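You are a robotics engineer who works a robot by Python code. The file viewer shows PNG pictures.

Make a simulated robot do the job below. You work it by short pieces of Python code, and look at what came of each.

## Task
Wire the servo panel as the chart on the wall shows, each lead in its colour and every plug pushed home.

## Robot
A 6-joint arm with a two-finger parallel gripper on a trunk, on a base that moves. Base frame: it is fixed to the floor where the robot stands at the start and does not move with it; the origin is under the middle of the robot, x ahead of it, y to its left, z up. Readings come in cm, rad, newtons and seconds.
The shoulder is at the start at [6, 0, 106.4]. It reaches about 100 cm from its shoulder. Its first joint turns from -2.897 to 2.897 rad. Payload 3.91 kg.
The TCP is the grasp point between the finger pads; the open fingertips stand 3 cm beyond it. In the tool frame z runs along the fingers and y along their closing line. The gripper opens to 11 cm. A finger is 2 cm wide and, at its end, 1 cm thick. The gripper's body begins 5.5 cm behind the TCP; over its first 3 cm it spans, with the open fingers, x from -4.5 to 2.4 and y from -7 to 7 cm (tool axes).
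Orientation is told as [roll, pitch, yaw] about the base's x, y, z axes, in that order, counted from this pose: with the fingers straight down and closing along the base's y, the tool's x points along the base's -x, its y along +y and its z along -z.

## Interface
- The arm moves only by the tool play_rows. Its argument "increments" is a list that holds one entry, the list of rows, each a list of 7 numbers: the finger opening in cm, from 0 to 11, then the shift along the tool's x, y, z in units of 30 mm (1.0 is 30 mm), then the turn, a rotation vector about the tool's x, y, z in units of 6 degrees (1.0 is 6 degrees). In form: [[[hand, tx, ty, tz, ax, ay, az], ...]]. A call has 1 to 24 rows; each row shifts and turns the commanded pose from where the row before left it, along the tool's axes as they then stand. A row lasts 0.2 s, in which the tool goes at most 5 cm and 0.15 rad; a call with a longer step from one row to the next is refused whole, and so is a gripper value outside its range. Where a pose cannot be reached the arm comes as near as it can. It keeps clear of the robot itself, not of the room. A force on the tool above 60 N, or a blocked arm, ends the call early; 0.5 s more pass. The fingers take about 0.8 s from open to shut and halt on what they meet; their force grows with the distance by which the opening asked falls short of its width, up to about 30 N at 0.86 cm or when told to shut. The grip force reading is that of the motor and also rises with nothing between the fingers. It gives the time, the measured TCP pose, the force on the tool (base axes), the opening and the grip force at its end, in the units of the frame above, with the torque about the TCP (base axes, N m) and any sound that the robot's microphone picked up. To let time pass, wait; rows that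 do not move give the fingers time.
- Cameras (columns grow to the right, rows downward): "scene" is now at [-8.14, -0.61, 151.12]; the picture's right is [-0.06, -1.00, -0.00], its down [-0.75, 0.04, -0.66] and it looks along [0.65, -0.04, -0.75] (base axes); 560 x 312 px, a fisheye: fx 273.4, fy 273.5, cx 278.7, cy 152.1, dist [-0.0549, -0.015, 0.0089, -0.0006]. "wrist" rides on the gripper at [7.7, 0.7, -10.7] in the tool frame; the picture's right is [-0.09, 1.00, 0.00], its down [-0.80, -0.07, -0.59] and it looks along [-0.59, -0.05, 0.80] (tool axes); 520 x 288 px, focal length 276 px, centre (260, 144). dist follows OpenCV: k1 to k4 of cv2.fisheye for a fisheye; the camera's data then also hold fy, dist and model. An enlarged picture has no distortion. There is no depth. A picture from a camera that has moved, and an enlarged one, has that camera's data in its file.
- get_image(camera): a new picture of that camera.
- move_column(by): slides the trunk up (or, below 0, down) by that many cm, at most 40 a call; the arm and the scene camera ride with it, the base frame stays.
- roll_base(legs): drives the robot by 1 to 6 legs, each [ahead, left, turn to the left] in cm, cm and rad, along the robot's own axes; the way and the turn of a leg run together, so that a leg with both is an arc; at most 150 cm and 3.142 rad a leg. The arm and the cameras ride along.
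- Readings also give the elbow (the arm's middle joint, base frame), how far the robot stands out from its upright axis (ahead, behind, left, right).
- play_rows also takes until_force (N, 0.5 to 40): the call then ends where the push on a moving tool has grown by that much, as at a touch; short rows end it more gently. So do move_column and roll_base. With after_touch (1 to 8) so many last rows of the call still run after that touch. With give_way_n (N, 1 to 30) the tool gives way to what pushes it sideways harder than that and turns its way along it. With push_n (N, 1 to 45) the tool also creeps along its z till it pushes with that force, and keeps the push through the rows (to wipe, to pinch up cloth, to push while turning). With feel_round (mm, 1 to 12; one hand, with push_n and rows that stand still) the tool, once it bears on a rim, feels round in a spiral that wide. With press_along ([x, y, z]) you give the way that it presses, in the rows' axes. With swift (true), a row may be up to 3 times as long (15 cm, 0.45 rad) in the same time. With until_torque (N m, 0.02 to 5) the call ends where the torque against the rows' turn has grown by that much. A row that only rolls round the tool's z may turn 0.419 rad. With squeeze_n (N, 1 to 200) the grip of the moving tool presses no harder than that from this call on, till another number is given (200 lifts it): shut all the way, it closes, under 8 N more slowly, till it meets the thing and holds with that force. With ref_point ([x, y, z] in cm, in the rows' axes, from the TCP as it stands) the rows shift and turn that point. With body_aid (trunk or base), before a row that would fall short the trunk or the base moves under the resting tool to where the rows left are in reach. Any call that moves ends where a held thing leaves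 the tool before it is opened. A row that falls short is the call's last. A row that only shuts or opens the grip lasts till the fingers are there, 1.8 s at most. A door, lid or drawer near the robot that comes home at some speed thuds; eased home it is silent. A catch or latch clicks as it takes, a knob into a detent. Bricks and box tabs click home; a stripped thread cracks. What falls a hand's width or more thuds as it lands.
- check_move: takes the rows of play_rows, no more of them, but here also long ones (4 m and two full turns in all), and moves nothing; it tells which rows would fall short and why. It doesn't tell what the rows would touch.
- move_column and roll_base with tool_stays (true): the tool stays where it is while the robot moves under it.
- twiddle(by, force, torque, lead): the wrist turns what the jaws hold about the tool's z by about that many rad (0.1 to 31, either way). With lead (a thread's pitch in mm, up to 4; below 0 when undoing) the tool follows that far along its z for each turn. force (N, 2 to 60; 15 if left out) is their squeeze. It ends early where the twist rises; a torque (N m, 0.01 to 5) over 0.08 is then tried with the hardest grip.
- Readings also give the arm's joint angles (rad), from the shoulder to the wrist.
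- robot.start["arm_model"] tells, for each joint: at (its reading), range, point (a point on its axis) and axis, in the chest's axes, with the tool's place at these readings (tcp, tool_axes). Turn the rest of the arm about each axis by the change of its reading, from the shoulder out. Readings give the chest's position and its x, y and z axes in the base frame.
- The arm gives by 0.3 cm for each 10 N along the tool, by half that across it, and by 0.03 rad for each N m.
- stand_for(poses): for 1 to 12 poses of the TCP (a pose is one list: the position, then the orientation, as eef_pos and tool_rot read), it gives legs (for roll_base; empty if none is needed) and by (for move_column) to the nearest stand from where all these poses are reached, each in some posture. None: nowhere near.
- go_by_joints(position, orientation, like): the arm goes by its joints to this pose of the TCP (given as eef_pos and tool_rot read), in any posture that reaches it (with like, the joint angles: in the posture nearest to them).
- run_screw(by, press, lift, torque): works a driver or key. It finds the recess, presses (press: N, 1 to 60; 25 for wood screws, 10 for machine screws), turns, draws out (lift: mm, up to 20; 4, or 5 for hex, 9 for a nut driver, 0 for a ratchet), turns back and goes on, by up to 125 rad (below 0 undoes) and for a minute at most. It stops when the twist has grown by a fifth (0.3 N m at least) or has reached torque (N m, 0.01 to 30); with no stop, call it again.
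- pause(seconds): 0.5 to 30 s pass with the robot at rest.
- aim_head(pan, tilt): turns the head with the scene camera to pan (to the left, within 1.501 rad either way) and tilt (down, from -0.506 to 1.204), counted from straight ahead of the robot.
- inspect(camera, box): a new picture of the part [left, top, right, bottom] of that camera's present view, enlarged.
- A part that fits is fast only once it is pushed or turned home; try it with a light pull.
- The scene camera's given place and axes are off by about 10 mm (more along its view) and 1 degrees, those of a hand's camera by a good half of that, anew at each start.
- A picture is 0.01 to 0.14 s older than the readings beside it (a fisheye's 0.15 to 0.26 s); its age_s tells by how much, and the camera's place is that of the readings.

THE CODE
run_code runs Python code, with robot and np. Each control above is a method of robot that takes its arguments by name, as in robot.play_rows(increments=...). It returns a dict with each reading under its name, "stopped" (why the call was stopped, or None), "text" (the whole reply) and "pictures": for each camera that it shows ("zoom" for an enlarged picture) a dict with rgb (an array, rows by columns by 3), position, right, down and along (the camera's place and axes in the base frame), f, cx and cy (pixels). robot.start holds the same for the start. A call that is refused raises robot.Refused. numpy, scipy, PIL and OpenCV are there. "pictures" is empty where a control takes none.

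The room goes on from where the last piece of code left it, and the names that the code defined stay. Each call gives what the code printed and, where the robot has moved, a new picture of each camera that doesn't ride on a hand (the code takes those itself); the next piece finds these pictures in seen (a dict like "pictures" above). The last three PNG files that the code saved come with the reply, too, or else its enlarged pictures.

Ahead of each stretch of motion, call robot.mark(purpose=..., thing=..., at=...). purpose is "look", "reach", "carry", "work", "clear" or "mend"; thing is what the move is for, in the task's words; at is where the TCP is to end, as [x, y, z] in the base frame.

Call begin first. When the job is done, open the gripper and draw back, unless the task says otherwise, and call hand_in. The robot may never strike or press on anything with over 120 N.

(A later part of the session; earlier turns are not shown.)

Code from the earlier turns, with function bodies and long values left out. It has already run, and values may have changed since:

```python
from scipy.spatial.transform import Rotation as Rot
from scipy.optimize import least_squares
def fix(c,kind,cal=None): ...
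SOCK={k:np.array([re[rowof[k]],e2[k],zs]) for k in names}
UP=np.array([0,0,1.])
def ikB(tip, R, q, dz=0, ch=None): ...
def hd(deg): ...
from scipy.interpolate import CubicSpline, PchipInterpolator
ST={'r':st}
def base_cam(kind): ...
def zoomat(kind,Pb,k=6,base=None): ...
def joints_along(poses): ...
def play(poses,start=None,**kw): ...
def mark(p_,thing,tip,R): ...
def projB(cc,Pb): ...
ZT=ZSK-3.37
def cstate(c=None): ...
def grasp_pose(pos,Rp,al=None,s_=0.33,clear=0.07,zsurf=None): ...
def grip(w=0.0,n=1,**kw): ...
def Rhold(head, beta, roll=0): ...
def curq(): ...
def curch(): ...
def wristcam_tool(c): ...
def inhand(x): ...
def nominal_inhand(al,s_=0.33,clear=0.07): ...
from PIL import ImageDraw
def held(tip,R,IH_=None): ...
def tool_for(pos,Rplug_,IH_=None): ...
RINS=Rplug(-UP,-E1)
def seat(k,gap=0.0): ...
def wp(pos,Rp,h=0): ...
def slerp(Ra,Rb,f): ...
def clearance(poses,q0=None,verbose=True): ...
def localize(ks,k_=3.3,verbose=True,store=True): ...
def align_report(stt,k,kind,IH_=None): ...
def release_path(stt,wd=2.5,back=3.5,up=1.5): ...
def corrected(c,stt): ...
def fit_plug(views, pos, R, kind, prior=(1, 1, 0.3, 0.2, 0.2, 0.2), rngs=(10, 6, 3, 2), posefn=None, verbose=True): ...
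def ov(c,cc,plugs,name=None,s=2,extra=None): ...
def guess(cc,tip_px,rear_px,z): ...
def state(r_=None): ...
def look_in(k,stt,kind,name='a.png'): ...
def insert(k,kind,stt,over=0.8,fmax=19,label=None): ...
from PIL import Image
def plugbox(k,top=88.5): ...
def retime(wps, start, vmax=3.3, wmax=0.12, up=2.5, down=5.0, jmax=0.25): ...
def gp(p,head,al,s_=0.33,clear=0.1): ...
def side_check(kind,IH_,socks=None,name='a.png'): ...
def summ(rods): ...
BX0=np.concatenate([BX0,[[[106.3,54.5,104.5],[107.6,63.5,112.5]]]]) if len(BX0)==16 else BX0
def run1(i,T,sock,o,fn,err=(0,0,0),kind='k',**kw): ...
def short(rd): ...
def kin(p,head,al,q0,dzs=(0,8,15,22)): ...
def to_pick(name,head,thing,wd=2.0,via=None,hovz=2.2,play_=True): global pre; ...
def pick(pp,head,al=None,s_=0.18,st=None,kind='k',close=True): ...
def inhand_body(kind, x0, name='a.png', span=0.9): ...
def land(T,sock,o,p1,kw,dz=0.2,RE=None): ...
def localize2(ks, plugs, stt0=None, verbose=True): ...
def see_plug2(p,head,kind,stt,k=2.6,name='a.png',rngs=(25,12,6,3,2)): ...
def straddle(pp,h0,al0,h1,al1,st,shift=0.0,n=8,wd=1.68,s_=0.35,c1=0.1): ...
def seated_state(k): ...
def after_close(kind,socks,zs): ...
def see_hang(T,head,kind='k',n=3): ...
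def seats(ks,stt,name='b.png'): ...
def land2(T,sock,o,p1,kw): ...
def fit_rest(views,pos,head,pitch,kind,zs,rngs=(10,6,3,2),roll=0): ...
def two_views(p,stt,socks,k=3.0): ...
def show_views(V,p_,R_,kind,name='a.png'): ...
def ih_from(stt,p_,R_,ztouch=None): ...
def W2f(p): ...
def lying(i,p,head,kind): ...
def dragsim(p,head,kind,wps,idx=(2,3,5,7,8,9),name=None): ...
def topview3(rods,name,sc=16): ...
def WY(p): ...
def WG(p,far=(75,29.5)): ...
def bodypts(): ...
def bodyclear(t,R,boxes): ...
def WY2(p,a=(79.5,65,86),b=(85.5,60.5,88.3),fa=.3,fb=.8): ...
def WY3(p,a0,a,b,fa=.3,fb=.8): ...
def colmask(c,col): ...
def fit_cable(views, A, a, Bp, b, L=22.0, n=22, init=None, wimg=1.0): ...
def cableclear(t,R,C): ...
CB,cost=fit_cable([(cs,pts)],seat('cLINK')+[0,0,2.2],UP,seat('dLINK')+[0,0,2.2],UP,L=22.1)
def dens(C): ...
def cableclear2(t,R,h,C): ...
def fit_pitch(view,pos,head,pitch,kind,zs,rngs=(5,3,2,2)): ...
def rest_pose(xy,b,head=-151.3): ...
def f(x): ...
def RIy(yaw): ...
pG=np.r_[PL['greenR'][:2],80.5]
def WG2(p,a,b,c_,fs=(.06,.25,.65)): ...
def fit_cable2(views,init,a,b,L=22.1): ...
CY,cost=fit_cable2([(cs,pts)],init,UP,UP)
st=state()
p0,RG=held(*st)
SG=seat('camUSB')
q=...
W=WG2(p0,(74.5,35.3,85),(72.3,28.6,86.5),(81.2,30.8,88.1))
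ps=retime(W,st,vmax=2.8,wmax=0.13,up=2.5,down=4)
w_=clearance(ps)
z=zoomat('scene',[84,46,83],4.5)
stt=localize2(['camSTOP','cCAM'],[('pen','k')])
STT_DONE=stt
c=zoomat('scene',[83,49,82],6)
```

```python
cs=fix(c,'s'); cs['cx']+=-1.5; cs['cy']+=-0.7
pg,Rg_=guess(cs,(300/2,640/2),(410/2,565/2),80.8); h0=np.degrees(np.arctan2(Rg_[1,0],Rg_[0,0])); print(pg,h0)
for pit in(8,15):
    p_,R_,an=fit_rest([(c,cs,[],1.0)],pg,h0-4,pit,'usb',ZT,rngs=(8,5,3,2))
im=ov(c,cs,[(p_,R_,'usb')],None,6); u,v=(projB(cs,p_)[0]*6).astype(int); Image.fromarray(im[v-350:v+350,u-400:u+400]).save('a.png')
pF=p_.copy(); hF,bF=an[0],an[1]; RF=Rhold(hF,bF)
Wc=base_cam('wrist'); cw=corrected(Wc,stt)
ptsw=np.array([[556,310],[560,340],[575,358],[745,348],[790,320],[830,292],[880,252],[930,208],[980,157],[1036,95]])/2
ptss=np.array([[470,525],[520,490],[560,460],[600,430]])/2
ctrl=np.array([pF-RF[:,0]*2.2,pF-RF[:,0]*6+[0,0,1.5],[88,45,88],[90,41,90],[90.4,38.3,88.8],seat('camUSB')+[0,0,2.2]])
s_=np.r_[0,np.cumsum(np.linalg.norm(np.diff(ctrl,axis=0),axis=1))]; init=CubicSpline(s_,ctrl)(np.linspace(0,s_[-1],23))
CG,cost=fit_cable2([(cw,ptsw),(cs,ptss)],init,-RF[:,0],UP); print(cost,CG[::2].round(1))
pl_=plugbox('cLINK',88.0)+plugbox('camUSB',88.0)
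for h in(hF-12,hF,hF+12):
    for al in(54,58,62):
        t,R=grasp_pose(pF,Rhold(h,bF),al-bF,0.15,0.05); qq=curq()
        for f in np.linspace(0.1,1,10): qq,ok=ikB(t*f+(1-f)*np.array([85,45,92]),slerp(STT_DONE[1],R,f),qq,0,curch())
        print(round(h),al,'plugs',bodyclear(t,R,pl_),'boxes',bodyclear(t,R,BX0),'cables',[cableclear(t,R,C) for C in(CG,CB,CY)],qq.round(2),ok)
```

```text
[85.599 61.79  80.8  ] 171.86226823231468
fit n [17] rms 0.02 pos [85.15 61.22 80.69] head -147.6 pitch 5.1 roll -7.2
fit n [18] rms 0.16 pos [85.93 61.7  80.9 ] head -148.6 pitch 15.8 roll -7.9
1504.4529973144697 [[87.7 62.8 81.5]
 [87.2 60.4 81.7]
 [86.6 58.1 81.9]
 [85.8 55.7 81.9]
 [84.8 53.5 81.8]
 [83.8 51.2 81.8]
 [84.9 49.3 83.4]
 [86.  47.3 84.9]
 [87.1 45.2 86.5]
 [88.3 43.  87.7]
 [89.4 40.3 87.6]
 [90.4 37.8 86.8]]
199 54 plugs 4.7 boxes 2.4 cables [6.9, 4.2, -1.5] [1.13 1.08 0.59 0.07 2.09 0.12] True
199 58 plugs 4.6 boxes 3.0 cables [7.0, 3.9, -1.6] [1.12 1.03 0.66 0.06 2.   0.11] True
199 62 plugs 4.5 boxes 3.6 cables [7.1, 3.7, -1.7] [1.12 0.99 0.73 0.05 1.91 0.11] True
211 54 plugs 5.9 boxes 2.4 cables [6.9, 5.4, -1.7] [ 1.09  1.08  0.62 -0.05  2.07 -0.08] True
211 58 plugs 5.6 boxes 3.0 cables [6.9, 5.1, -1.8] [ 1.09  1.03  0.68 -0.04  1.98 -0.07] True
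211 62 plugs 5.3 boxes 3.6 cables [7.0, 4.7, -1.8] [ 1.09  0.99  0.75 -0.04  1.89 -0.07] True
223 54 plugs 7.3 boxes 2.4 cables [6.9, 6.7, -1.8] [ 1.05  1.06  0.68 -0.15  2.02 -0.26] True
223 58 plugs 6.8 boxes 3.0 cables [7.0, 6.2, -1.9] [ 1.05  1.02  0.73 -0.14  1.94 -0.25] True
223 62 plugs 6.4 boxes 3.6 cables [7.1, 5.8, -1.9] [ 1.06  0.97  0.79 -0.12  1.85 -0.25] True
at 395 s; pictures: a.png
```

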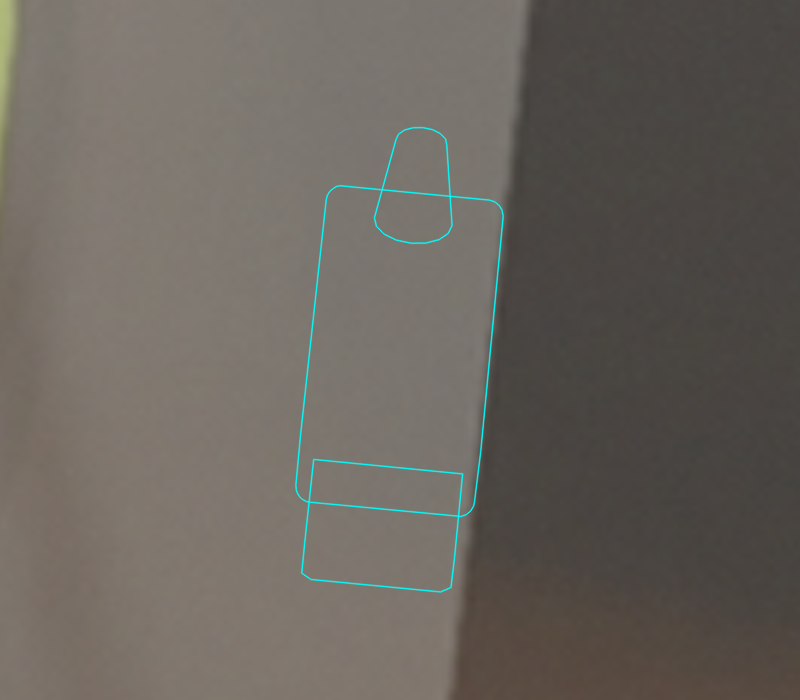

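```python
def back(cc,px,z): return np.r_[least_squares(lambda x:projB(cc,np.r_[x,z])[0]-px,[80,50]).x,z]
pg=back(cs,np.array([363,595])/2,80.9); print(pg)
for pit in(8,15):
    p_,R_,an=fit_rest([(c,cs,[],1.0)],pg,158,pit,'usb',ZT,rngs=(8,5,3,2))
im=ov(c,cs,[(p_,R_,'usb')],None,6); u,v=(projB(cs,p_)[0]*6).astype(int); Image.fromarray(im[v-350:v+350,u-400:u+400]).save('a.png')
pF=p_.copy(); hF,bF=an[0],an[1]; RF=Rhold(hF,bF)
ctrl=np.array([pF-RF[:,0]*2.2,pF-RF[:,0]*6+[0,0,1.5],[88,45,88],[90,41,90],[90.4,38.3,88.8],seat('camUSB')+[0,0,2.2]])
s_=np.r_[0,np.cumsum(np.linalg.norm(np.diff(ctrl,axis=0),axis=1))]; init=CubicSpline(s_,ctrl)(np.linspace(0,s_[-1],23))
CG,cost=fit_cable2([(cw,ptsw),(cs,ptss)],init,-RF[:,0],UP); print(cost,CG[::2].round(1))
for h in(hF-12,hF,hF+12):
    for al in(54,58,62):
        t,R=grasp_pose(pF,Rhold(h,bF),al-bF,0.15,0.05); qq=curq()
        for f in np.linspace(0.1,1,10): qq,ok=ikB(t*f+(1-f)*np.array([85,45,92]),slerp(STT_DONE[1],R,f),qq,0,curch())
        print(round(h),al,'plugs',bodyclear(t,R,pl_),'boxes',bodyclear(t,R,BX0),'cables',[cableclear(t,R,C) for C in(CG,CB,CY)],qq.round(2),ok)
for al in(42,45,48):
    ih=nominal_inhand(al,0.2,0); print(al,[ikB(*tool_for(seat('cCAM')+[0,0,z_],RINS,ih),np.array([1.3,.45,1.7,-.6,.3,.8]),0,curch())[0].round(2) for z_ in(4,1.8,0)])
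```

```text
[80.207 52.271 80.9  ]
fit n [69] rms 0.21 pos [80.13 52.17 80.99] head 152.0 pitch 21.6 roll -7.5
fit n [58] rms 0.24 pos [80.08 52.21 80.95] head 154.7 pitch 18.5 roll -8.5
9.765322020777747 [[82.  51.3 81.7]
 [83.6 50.3 82.5]
 [85.2 49.3 83.4]
 [86.6 48.1 84.2]
 [87.8 47.1 85.5]
 [89.1 46.1 86.6]
 [90.4 44.9 87.6]
 [91.5 43.5 88.6]
 [92.1 41.8 89.4]
 [91.8 39.8 89.6]
 [91.  38.3 88.6]
 [90.4 37.8 86.8]]
143 54 plugs 0.6 boxes 2.5 cables [0.6, 0.1, 1.9] [1.43 0.78 1.1  0.43 1.72 0.75] True
143 58 plugs 1.3 boxes 3.1 cables [1.3, 0.5, 1.9] [1.41 0.75 1.13 0.39 1.66 0.76] True
143 62 plugs 1.9 boxes 3.6 cables [1.9, 1.1, 1.9] [1.39 0.72 1.17 0.35 1.59 0.77] True
155 54 plugs 1.0 boxes 2.5 cables [0.6, 0.3, 0.8] [1.39 0.82 1.05 0.36 1.8  0.61] True
155 58 plugs 1.3 boxes 3.1 cables [1.2, 1.0, 0.8] [1.38 0.78 1.09 0.32 1.73 0.61] True
155 62 plugs 1.6 boxes 3.6 cables [1.9, 1.7, 0.8] [1.36 0.75 1.13 0.29 1.66 0.62] True
167 54 plugs 0.3 boxes 2.5 cables [0.7, -0.5, -0.5] [1.35 0.84 1.01 0.27 1.85 0.45] True
167 58 plugs 0.6 boxes 3.1 cables [1.2, -0.3, -0.2] [1.34 0.81 1.06 0.24 1.78 0.45] True
167 62 plugs 1.3 boxes 3.6 cables [1.8, 0.6, 0.1] [1.33 0.77 1.1  0.22 1.7  0.46] True
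42 [array([ 1.29,  0.41,  1.7 , -0.55,  0.36,  0.73]), array([ 1.3 ,  0.45,  1.75, -0.67,  0.29,  0.85]), array([ 1.32,  0.47,  1.79, -0.82,  0.23,  0.99])]
45 [array([ 1.3 ,  0.41,  1.77, -0.77,  0.27,  0.94]), array([ 1.33,  0.45,  1.82, -1.02,  0.19,  1.17]), array([ 1.39,  0.48,  1.86, -1.38,  0.13,  1.51])]
48 [array([ 1.35,  0.41,  1.84, -1.19,  0.17,  1.33]), array([ 1.44,  0.45,  1.88, -1.73,  0.1 ,  1.81]), array([ 1.51,  0.47,  1.86, -2.25,  0.05,  2.29])]
at 395 s; pictures: a.png
```

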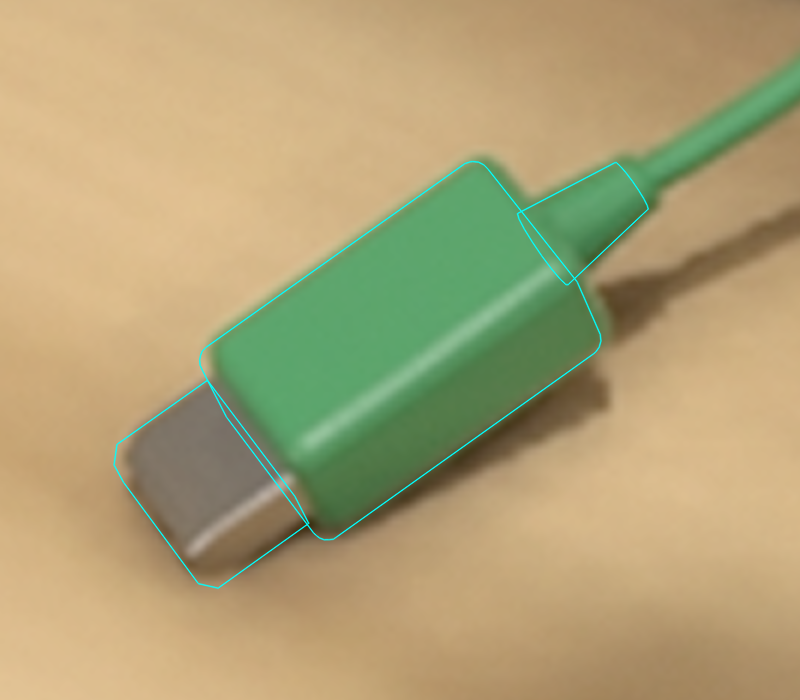

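```python
pre,w1=release_path(STT_DONE,back=4.0,up=1.0); ST['hand']=2.5
pF=np.array([80.15,52.22,80.9]); RF=Rhold(152,18); g,Rg=grasp_pose(pF,RF,41,0.15,0.05); hov=g+[0,0,2.1]+0.4*hd(152)
W=[w1,(np.array([82.3,42.5,89.3]),slerp(STT_DONE[1],Rg,.35),2.4),(np.array([79.2,51.0,86.6]),slerp(STT_DONE[1],Rg,.9),2.3),(hov,Rg,2.3)]
ps=pre+retime(W,pre[-1][:2],vmax=3.4,wmax=0.135,up=2,down=3.5)
print(joints_along(ps)); clearance(ps)
for C in(CG,CB,CY): print([cableclear2(t,R,h,C) for t,R,h in ps])
```

```text
rows 18 ik ok True limit hit False min [ 1.37  0.3   1.09 -0.18  0.23  0.17] max [1.51 0.74 1.73 0.33 1.73 0.66] max step [0.03 0.07 0.07 0.06 0.19 0.05]
True
clearance {'cam': (7.4, [90.2, 37.9, 84.1]), 'body': (5.9, [79.6, 52.5, 83.2]), 'wrist': (9.8, [79.6, 52.5, 83.2]), 'fore': (12.2, [79.6, 52.5, 83.2])}
[1.5, 1.5, 1.5, 1.4, 1.7, 4.1, 5.5, 6.2, 6.3, 6.4, 6.5, 6.4, 6.0, 5.5, 4.8, 3.3, 2.5, 2.4]
[9.6, 9.5, 9.5, 9.9, 11.3, 11.8, 11.2, 10.7, 10.2, 9.8, 9.4, 9.2, 7.9, 6.5, 5.2, 3.5, 2.3, 1.9]
[12.5, 12.5, 12.5, 12.8, 13.9, 15.2, 14.3, 13.5, 12.6, 11.8, 10.9, 10.1, 9.3, 8.0, 5.9, 3.4, 1.8, 1.4]
at 395 s; pictures: none, as the robot has not moved
```

```python
mark('reach','green lead, second plug',g,Rg); play(ps,STT_DONE)
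Wc=base_cam('wrist'); Image.fromarray(Wc['rgb']).resize((1040,576),Image.LANCZOS).save('b.png')
stt=cstate(Wc); V=two_views(pF,stt,['cCAM','camSTOP','cSTOP'])
p_,R_,an=fit_rest(V,pF,153,18,'usb',ZT,rngs=(10,6,3,2)); show_views(V,p_,R_,'usb')
```

```text
t=398.8 tip [79.47 52.58 83.5 ] z [-0.46   0.246 -0.853] y [0.471 0.882 0.001] F [-0.6 -0.1  0.6] w 2.29 gf 0.0 q [1.38 0.74 1.1  0.34 1.74 0.67] stop: None
    ["joints allow a turn about the tool's z of: [2.269, -3.665]"]
    err [-0.08  0.13 -0.  ] [ 0.004  0.009 -0.002]
fit n [40, 39] rms 0.17 pos [80.17 52.33 80.93] head 153.8 pitch 18.7 roll 6.1
at 399 s; pictures: scene, b.png, a.png
```

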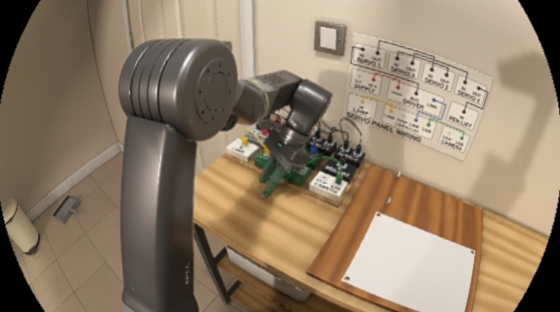

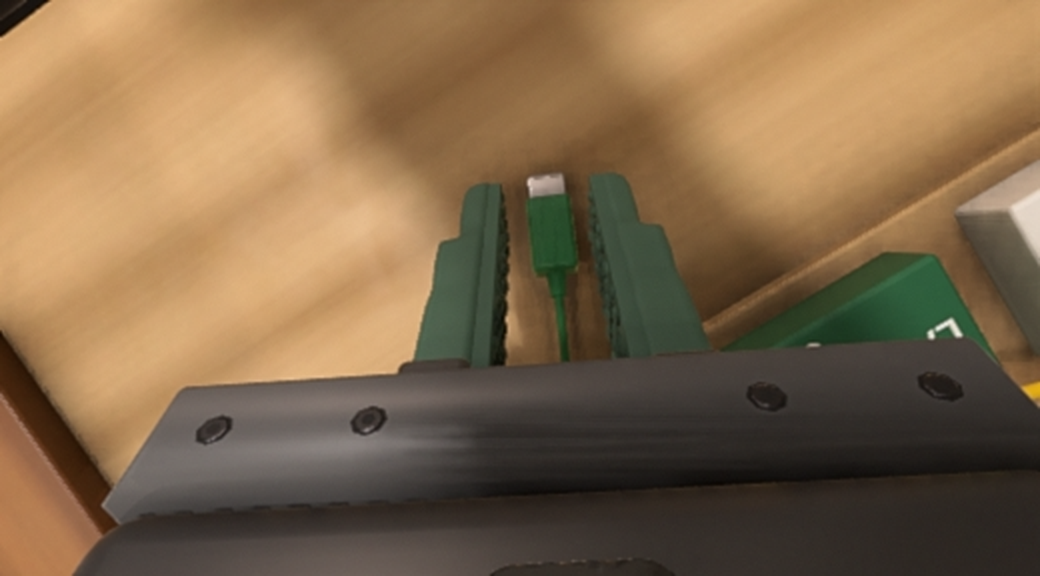

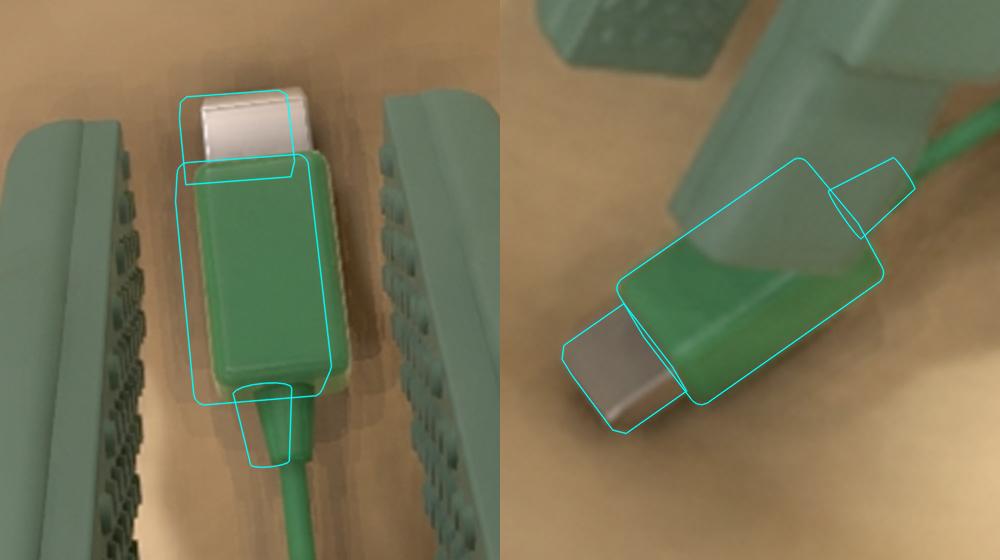

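```python
def fit_xy(view,pos,head,pitch,kind,rngs=(5,3,2)):
    pf=lambda x:(np.array([pos[0]+x[0],pos[1]+x[1],pos[2]]),Rhold(head+np.degrees(x[5]),pitch))
    return fit_plug([view],np.array(pos,float),Rhold(head,pitch),kind,prior=(1,1,1,.5,.5,.1),rngs=rngs,posefn=pf)
pw_,Rw_=fit_xy(V[0],p_+0.21*hd(62),153.5,18,'usb'); ov(V[0][0],V[0][1],[(pw_,Rw_,'usb')],'b.png')
g,Rg=grasp_pose(pw_,Rhold(153,18),41,0.15,0.02); d=stt[0]-g; print(d)
P=[(g+np.r_[d[:2]*f,z],slerp(Rg,stt[1],f),2.3) for f,z in[(0.85,2.15),(0.55,1.6),(0.25,1.0),(0.05,0.5),(0,0.15),(0,0)]]
assert joints_along(P); clearance(P); play(P,stt,until_force=2.5)
Wc=base_cam('wrist'); stt=cstate(Wc); V=two_views(pw_,stt,['cCAM','camSTOP','cSTOP'])
p2,R2_=fit_xy(V[0],pw_,153.5,18,'usb',rngs=(12,6,3,2)); x0=ih_from(stt,p2,R2_); show_views(V,p2,R2_,'usb')
```

```text
fit n [92] rms 0.17 pos [80.3  52.55 80.93] head 154.1 pitch 18.0 roll -0.0
[-0.546  0.168  2.062]
rows 6 ik ok True limit hit False min [1.37 0.74 1.09 0.33 1.7  0.64] max [1.38 0.77 1.1  0.34 1.74 0.67] max step [0.   0.01 0.01 0.   0.01 0.01]
clearance {'cam': (13.4, [80.1, 52.6, 81.1]), 'body': (3.8, [80.1, 52.6, 81.1]), 'wrist': (7.7, [80.1, 52.6, 81.1]), 'fore': (11.6, [80.1, 52.7, 81.6])}
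t=400.4 tip [80.05 52.45 81.35] z [-0.452  0.237 -0.86 ] y [0.457 0.89  0.005] F [ 0.3  0.4 -0.4] w 2.29 gf 0.0 q [1.37 0.77 1.1  0.33 1.7  0.64] stop: None
    ["joints allow a turn about the tool's z of: [2.269, -3.491]"]
    err [ 0.08 -0.31  0.17] [ 0.005 -0.006 -0.001]
fit n [97] rms 0.23 pos [80.41 52.37 80.93] head 153.9 pitch 18.0 roll 0.0
alpha 41.2 s 0.12 clear 0.16
at 400 s; pictures: scene, b.png, a.png
```

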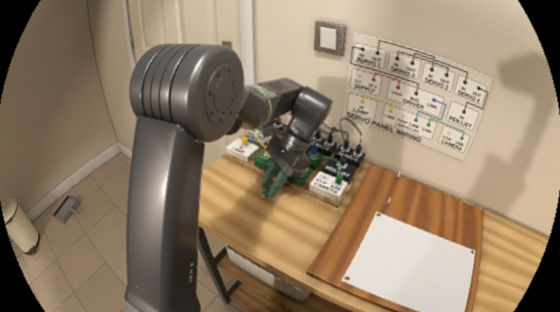

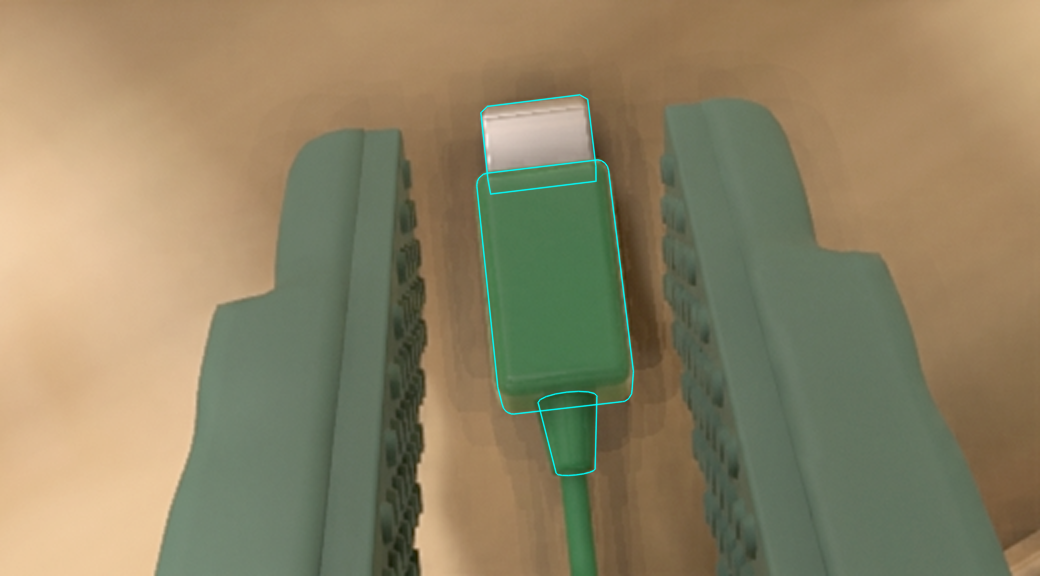

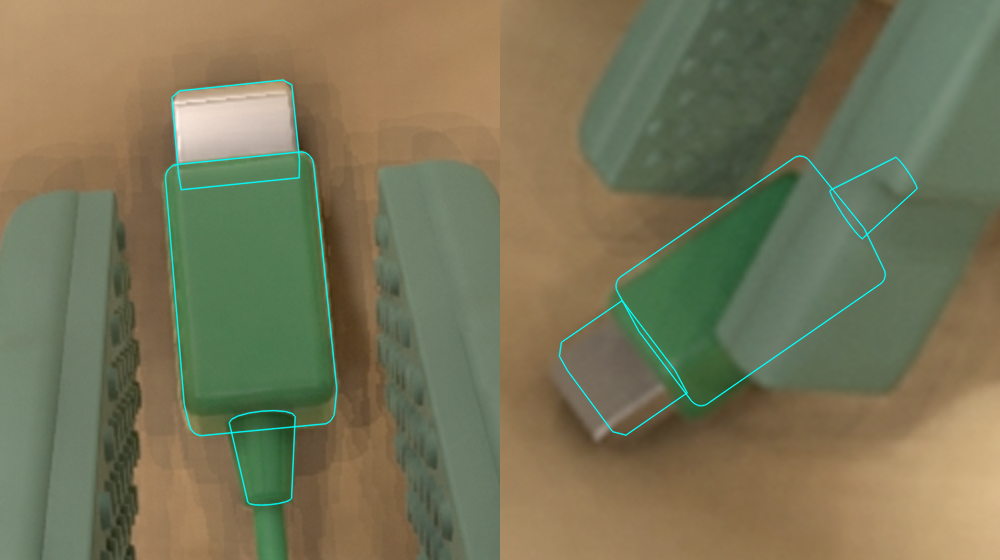

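```python
grip(0.0)
Wc=base_cam('wrist'); stt=cstate(Wc); V=two_views(pw_,stt,['cCAM','camSTOP','cSTOP'])
IH=inhand_body('usb',x0)
c,cs=V[1][0],V[1][1]; ph=held(*stt); tcp=stt[0]-3*stt[1][:,2]
im=Image.fromarray(ov(c,cs,[ph+('usb',)],None,8)); d=ImageDraw.Draw(im); u,v=(projB(cs,ph[0])[0]*8).astype(int)
for y in(.72,-.72,-1.6,1.6):
    d.line([tuple(q*8) for q in projB(cs,np.array([tcp+stt[1]@[1,y,1.0],tcp+stt[1]@[1,y,3],tcp+stt[1]@[-1,y,3],tcp+stt[1]@[-1,y,1]]))],fill='red')
Image.fromarray(np.hstack([np.array(im.crop((u-450,v-450,u+450,v+450))),ov(c,cs,[],None,8)[v-450:v+450,u-450:u+450]])).save('b.png')
```

```text
t=401.2 tip [80.08 52.45 81.36] z [-0.454  0.237 -0.859] y [0.456 0.89  0.004] F [ 1.1 -0.2  0.8] w 1.4 gf 29.6 q [1.37 0.77 1.1  0.33 1.7  0.64] stop: None
    ['mean force: [-0.16, -0.16, 0.31]', "joints allow a turn about the tool's z of: [2.269, -3.491]"]
in hand [-0.31  0.    3.25 41.17  0.    0.  ] slid 0.1 score 84 finger corner behind face by 0.6
at 401 s; pictures: scene, a.png, b.png
```

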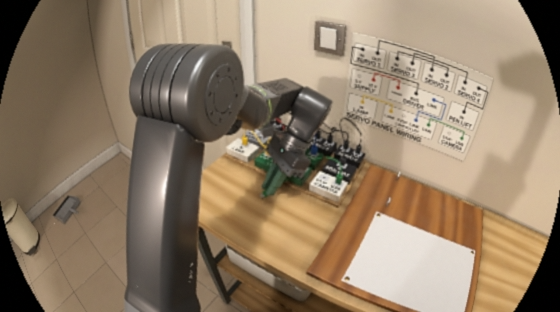

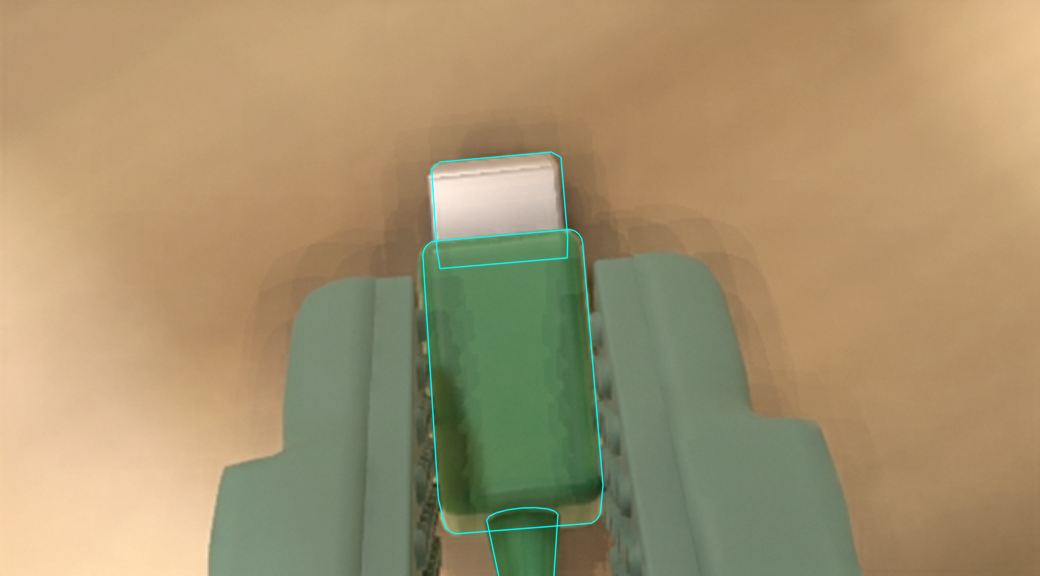

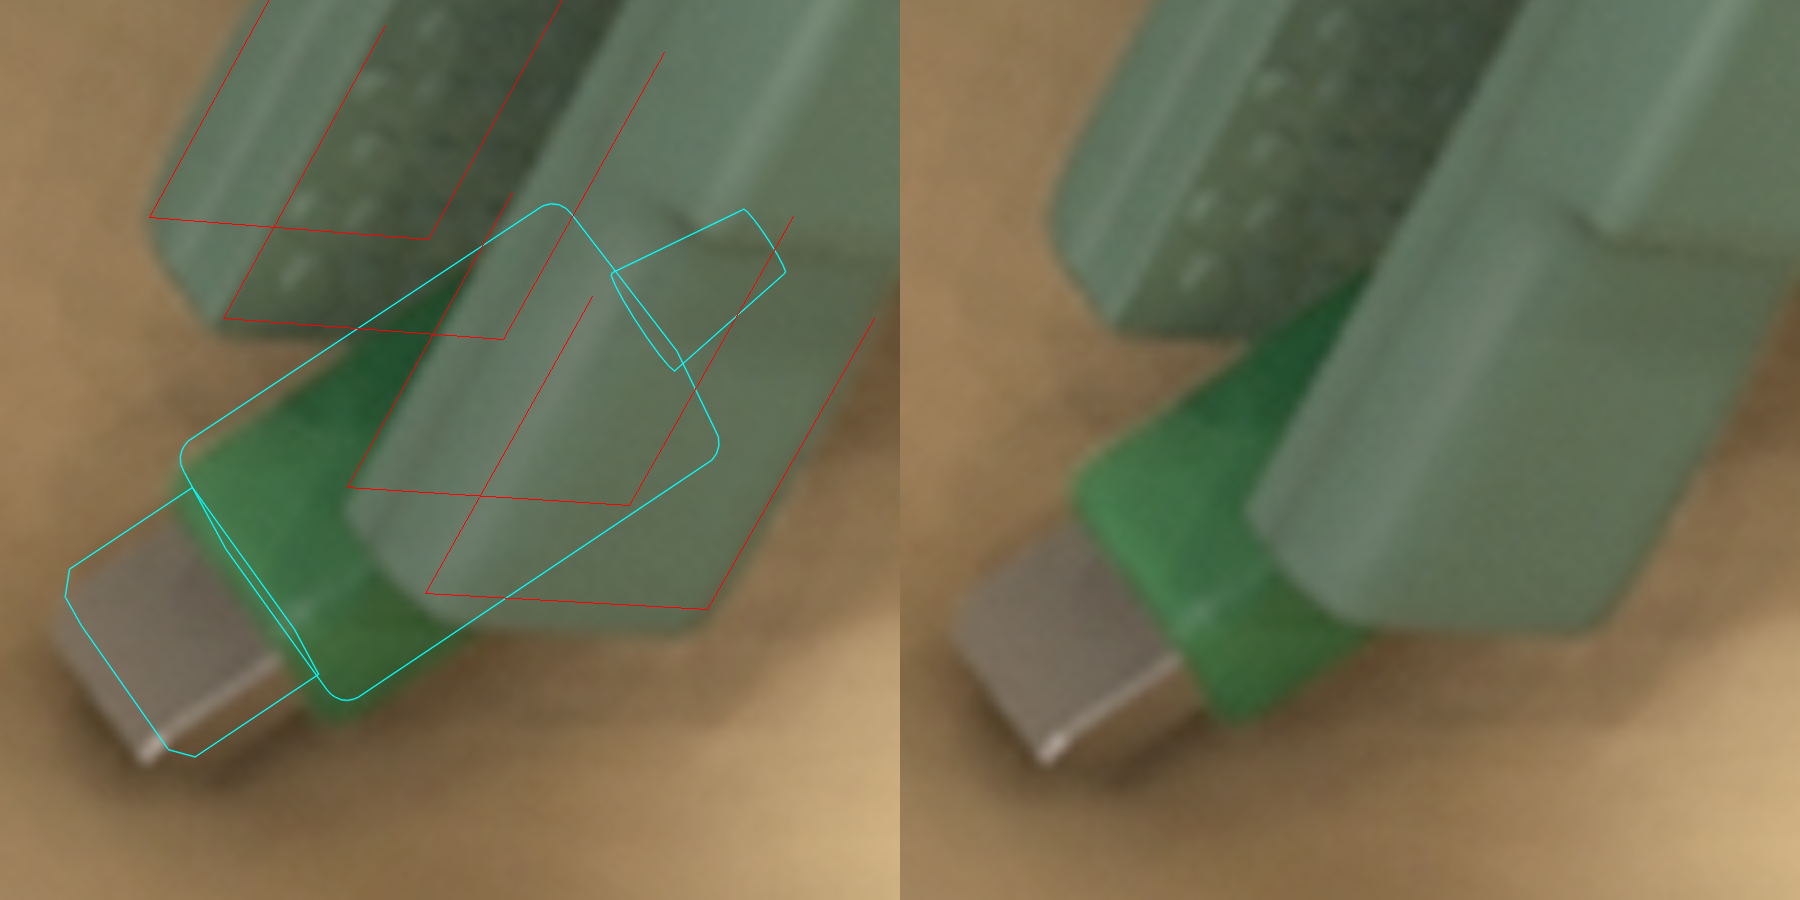

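```python
Zi=robot.inspect(camera='wrist',box=[195,48,355,137])['pictures']['zoom']; cwt=wristcam_tool(Zi)
ims=[]
for dy,yw in[(0,0),(-0.015,0.7),(-0.015,-0.7)]:
    for idx in(4,5):
        ih=IH.copy(); ih[1]+=dy; ih[idx]+=yw; p1,R1=inhand(ih); print(dy,yw,idx,(p1+R1[:,0]*2.17).round(3),R1[:,1].round(3))
print(projB(cwt,np.array([[0,0,4.],[0,.1,4]])))
st=state(); p0,Rp0=held(*st); S_=seat('cCAM')
W=[wp(p0+[-0.8,0,2.8],slerp(Rp0,RINS,.06)),wp([80.5,50.5,87.3],slerp(Rp0,RINS,.4)),wp([85.5,48.3,89],slerp(Rp0,RINS,.85)),wp(S_+[-0.7,-0.05,3.0],slerp(Rp0,RINS,.99)),wp(S_+[0,-0.05,1.8],RINS)]
ps=retime(W,st,vmax=2.8,wmax=0.13,up=2.5,down=4); print(joints_along(ps)); clearance(ps)
for C in(CB,CY): print([cableclear2(t,R,h,C) for t,R,h in ps])
print([bodyclear(t,R,pl_) for t,R,h in ps])
```

```text
0 0 4 [1.119 0.    4.883] [ 0. -1.  0.]
0 0 5 [1.119 0.    4.883] [ 0. -1.  0.]
-0.015 0.7 4 [ 1.119 -0.042  4.883] [-0.008 -1.    -0.009]
-0.015 0.7 5 [ 1.119 -0.015  4.883] [ 0.009 -1.    -0.008]
-0.015 -0.7 4 [1.119 0.012 4.883] [ 0.008 -1.     0.009]
-0.015 -0.7 5 [ 1.119 -0.015  4.883] [-0.009 -1.     0.008]
[[253.66  157.469]
 [258.987 157.026]]
rows 15 ik ok True limit hit False min [ 1.26  0.34  1.1  -0.6   0.32  0.51] max [1.38 0.77 1.73 0.33 1.7  0.78] max step [0.02 0.07 0.07 0.13 0.16 0.08]
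True
clearance {'cam': (10.1, [90.0, 48.1, 86.4]), 'body': (4.6, [80.1, 52.3, 81.8]), 'wrist': (8.5, [80.1, 52.3, 81.8]), 'fore': (11.9, [80.1, 52.3, 81.8])}
[1.2, 2.7, 4.3, 5.6, 6.9, 8.0, 8.3, 7.7, 6.9, 5.9, 4.6, 2.8, 1.9, 1.8, 1.8]
[0.9, 1.8, 4.4, 6.4, 7.5, 7.7, 7.6, 7.4, 7.1, 6.8, 6.3, 5.7, 5.7, 5.7, 5.7]
[1.6, 2.6, 5.0, 6.9, 8.6, 9.9, 11.1, 11.9, 12.5, 12.4, 11.9, 10.3, 8.8, 7.9, 7.6]
at 401 s; pictures: 1223_zoom.png
```

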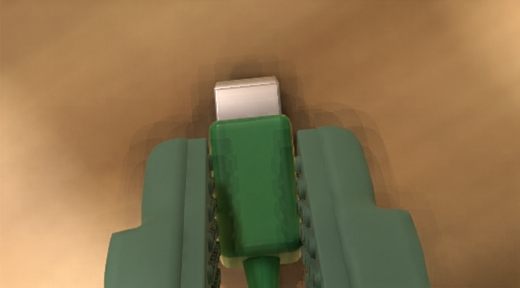

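```python
IH[1]=-0.01; IH[4]=0.7
st=state(); p0,Rp0=held(*st)
W=[wp(p0+[-0.8,0,2.8],slerp(Rp0,RINS,.06)),wp([80.5,50.5,87.3],slerp(Rp0,RINS,.4)),wp([85.5,48.2,89],slerp(Rp0,RINS,.85)),wp(S_+[-0.7,-0.05,3.0],slerp(Rp0,RINS,.99)),wp(S_+[0,-0.05,1.8],RINS)]
ps=retime(W,st,vmax=2.8,wmax=0.13,up=2.5,down=4)
assert joints_along(ps); w_=clearance(ps); assert min(v[0] for v in w_.values())>1.2
mark('carry','green lead, second plug to CONTROLLER CAM',*ps[-1][:2]); play(ps,st)
stt=localize(['cCAM','camSTOP','cSTOP']); align_report(stt,'cCAM','usb'); look_in('cCAM',stt,'usb')
Zi=robot.inspect(camera='wrist',box=[225,52,325,137])['pictures']['zoom']; ov(Zi,wristcam_tool(Zi),[inhand(IH)+('usb',)],'c.png')
z=zoomat('scene',[90,46,87],5); Image.fromarray(z['rgb']).resize((1120,1120),Image.LANCZOS).save('b.png')
```

```text
rows 15 ik ok True limit hit False min [ 1.27  0.34  1.1  -0.57  0.32  0.5 ] max [1.38 0.77 1.73 0.33 1.7  0.76] max step [0.02 0.07 0.07 0.13 0.16 0.08]
clearance {'cam': (10.1, [90.0, 48.1, 86.4]), 'body': (4.6, [80.1, 52.3, 81.8]), 'wrist': (8.5, [80.1, 52.3, 81.8]), 'fore': (11.9, [80.1, 52.3, 81.8])}
t=404.6 tip [89.95 48.27 86.4 ] z [ 0.659  0.007 -0.752] y [0.   1.   0.01] F [ 0.5 -0.4 -1.1] w 1.4 gf 30.2 q [ 1.29  0.44  1.73 -0.58  0.32  0.77] stop: None
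    ["joints allow a turn about the tool's z of: [2.269, -3.84]"]
    err [-0.01 -0.02 -0.07] [-0.004  0.002  0.   ]
   cCAM [4.1 0.1] 1.01 
   camSTOP [4.6 0.8] 1.25 
   cSTOP [ 1.1 -0.1] 1.25 
   shift [-0.079 -0.07   0.03 ] [1.9 0.1 0.8] sd [0.022 0.015 0.013] res [-1.   0.3  0.3 -0.3  0.4  0. ]
tip - socket [-0.052  0.024  0.829] axis [-0.002 -0.002 -1.   ] w [ 0.001 -1.     0.002]
at 405 s; pictures: scene, a.png, c.png, b.png
```

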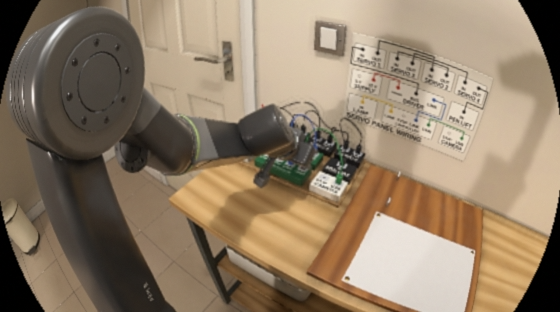

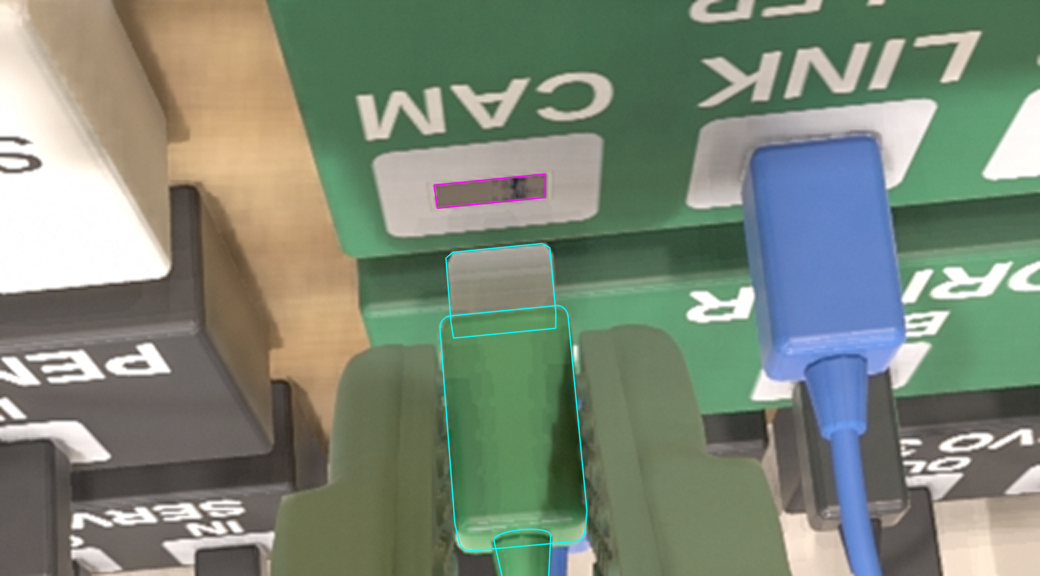

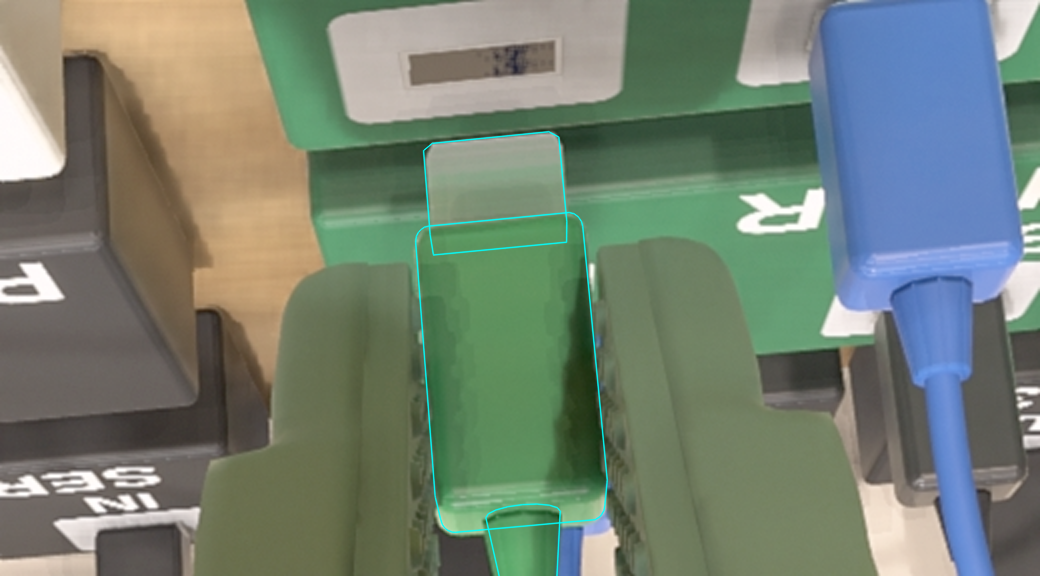

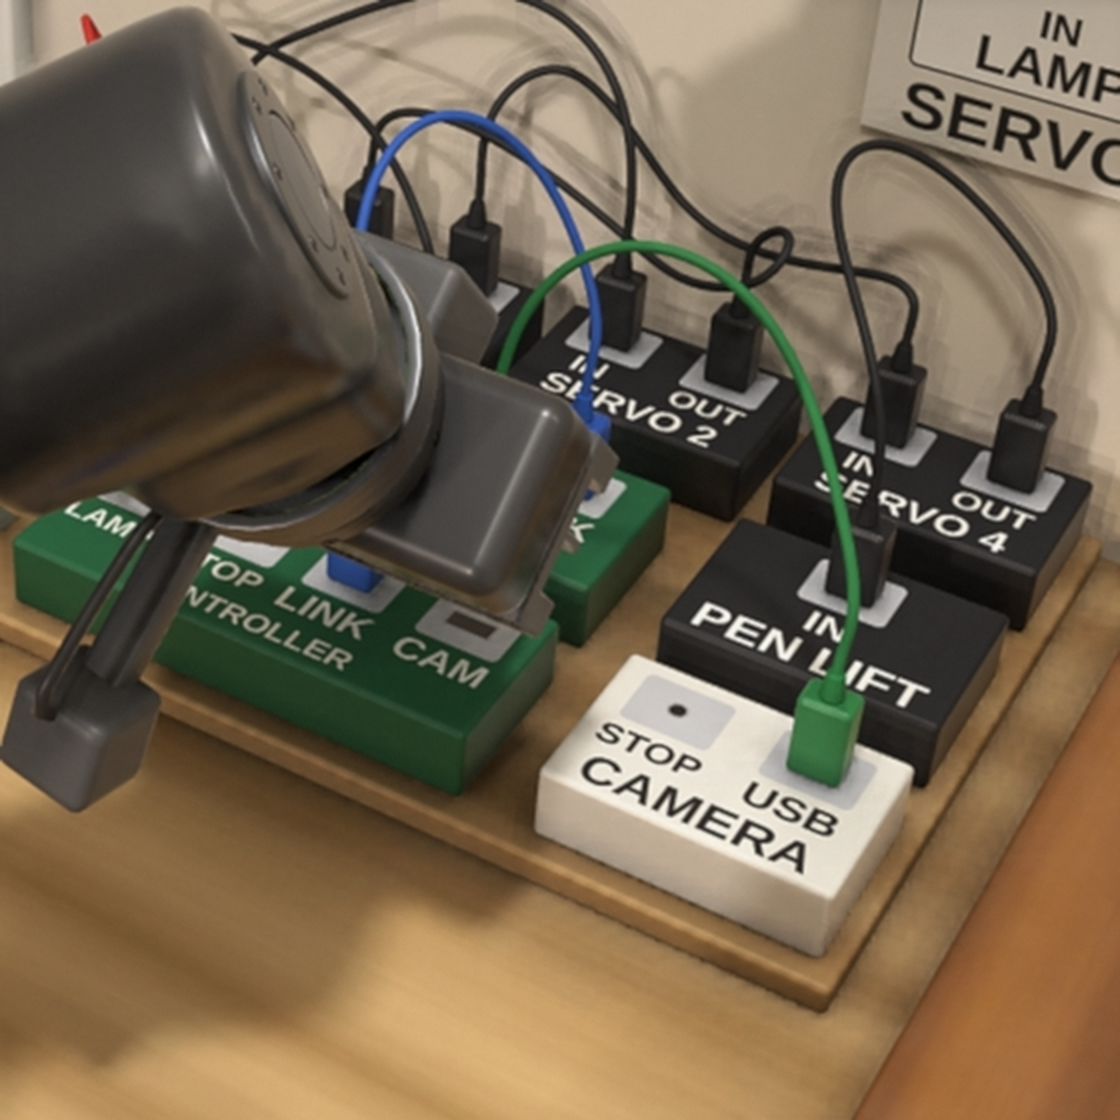

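```python
r_=insert('cCAM','usb',stt,label='green lead, plug into CONTROLLER CAM')
stt=localize(['camSTOP','cSTOP']); align_report(stt,'cCAM','usb'); STT_DONE=stt; seats(['cCAM','cLINK'],stt,'a.png')
Image.fromarray(base_cam('wrist')['rgb']).resize((1040,576),Image.LANCZOS).save('c.png')
```

```text
tip - socket [-0.052  0.024  0.829] axis [-0.002 -0.002 -1.   ] w [ 0.001 -1.     0.002]
t=407.3 tip [90.02 48.24 84.67] z [ 0.662  0.008 -0.749] y [-0.    1.    0.01] F [0.7 0.  1.7] w 1.4 gf 30.1 q [ 1.31  0.46  1.78 -0.73  0.25  0.92] stop: None
    ["joints allow a turn about the tool's z of: [2.094, -3.84]", 'heard: snap']
   camSTOP [14.   7.5] 1.26 
   cSTOP [11.8  8.5] 1.2 
   shift [-0.104 -0.223 -0.133] [-0.4  0.1 -0.1] sd [0.018 0.013 0.011] res [-0.1 -0.  -0.  -0.1]
tip - socket [-0.032  0.019 -0.932] axis [ 0.005 -0.003 -1.   ] w [ 0.    -1.     0.003]
at 407 s; pictures: scene, a.png, c.png
```

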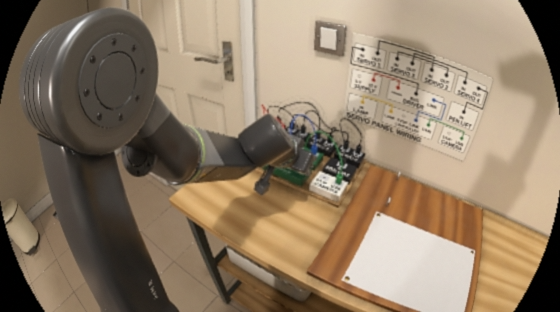

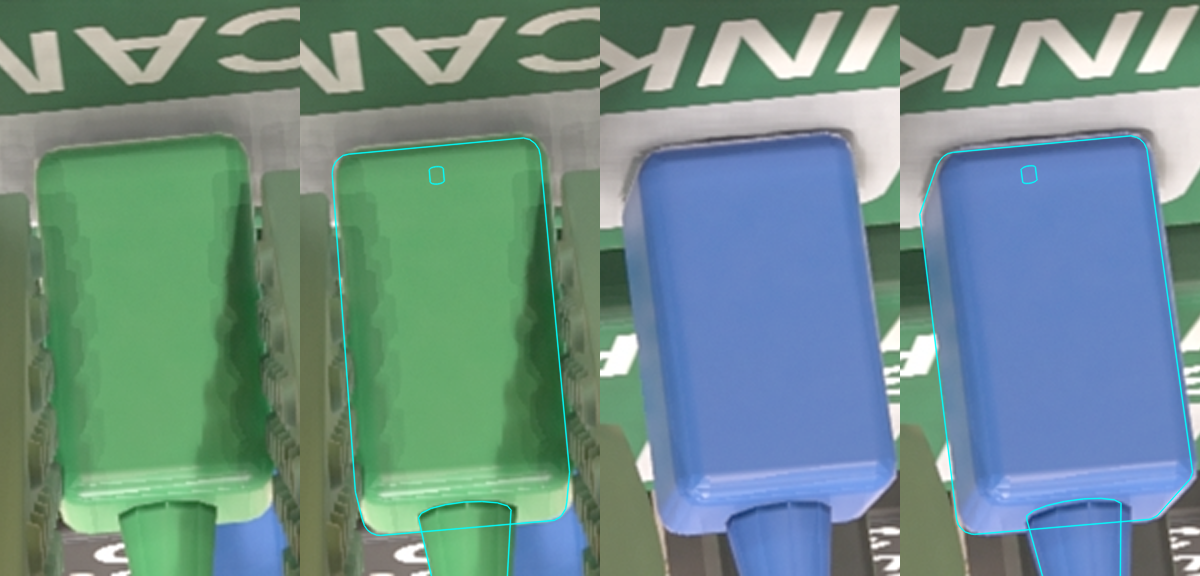

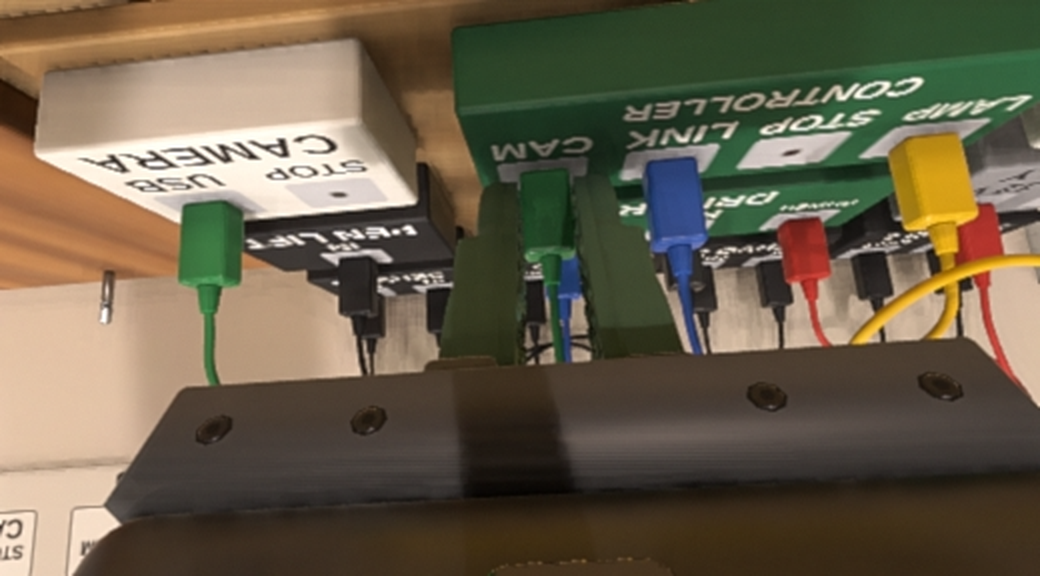

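```python
seats(['camUSB','cLAMP'],stt,'a.png')
pre,w1=release_path(STT_DONE,wd=2.2,back=4.0,up=1.0); ST['hand']=2.2
Rend=Rot.from_rotvec([0,np.radians(8),0]).as_matrix()@STT_DONE[1]; tend=np.array([74,54,92.5])
W=[w1,(np.array([81,50.3,90.8]),slerp(STT_DONE[1],Rend,.55),5.0),(tend,Rend,8.0)]
ps=pre+retime(W,pre[-1][:2],vmax=3.0,wmax=0.12,up=2,down=3.5)
print(joints_along(ps)); clearance(ps); print(Rend[:,2],[round(h,1) for t,R,h in ps])
for C in(CB,CY): print([cableclear2(t,R,h,C) for t,R,h in ps])
cS=fix(base_cam('scene'),'s')
print(projB(cS,np.array([tend,tend-8.5*Rend[:,2]-7*Rend[:,1]-2.4*Rend[:,0],tend-12*Rend[:,2]-4.5*Rend[:,0],tend-20*Rend[:,2]-5*Rend[:,0]])), projB(cS,np.array([SOCK['lampIN'],SOCK['s1in'],SOCK['cLAMP']])))
```

```text
rows 13 ik ok True limit hit False min [ 0.99  0.08  1.77 -0.75  0.24  0.72] max [ 1.31  0.47  1.88 -0.45  0.72  0.93] max step [0.06 0.07 0.02 0.1  0.08 0.09]
True
clearance {'cam': (7.9, [90.0, 48.2, 84.3]), 'body': (6.9, [90.0, 48.2, 84.3]), 'wrist': (11.1, [90.0, 48.2, 84.3]), 'fore': (13.5, [90.0, 48.2, 84.3])}
[ 0.551  0.007 -0.834] [2.2, 2.2, 2.2, 2.2, 2.2, 2.4, 3.6, 4.6, 5.6, 6.7, 7.4, 7.9, 8.0]
[1.6, 1.6, 1.6, 1.5, 1.6, 3.3, 5.7, 8.3, 10.9, 13.7, 15.3, 16.2, 16.5]
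[4.9, 4.9, 4.8, 5.4, 5.3, 5.4, 5.8, 6.8, 8.4, 10.4, 11.9, 12.9, 13.2]
[[244.078 168.848]
 [262.856 155.848]
 [229.336 124.292]
 [207.211  96.585]] [[245.448 144.901]
 [268.553 121.192]
 [268.84  154.587]]
at 407 s; pictures: a.png
```

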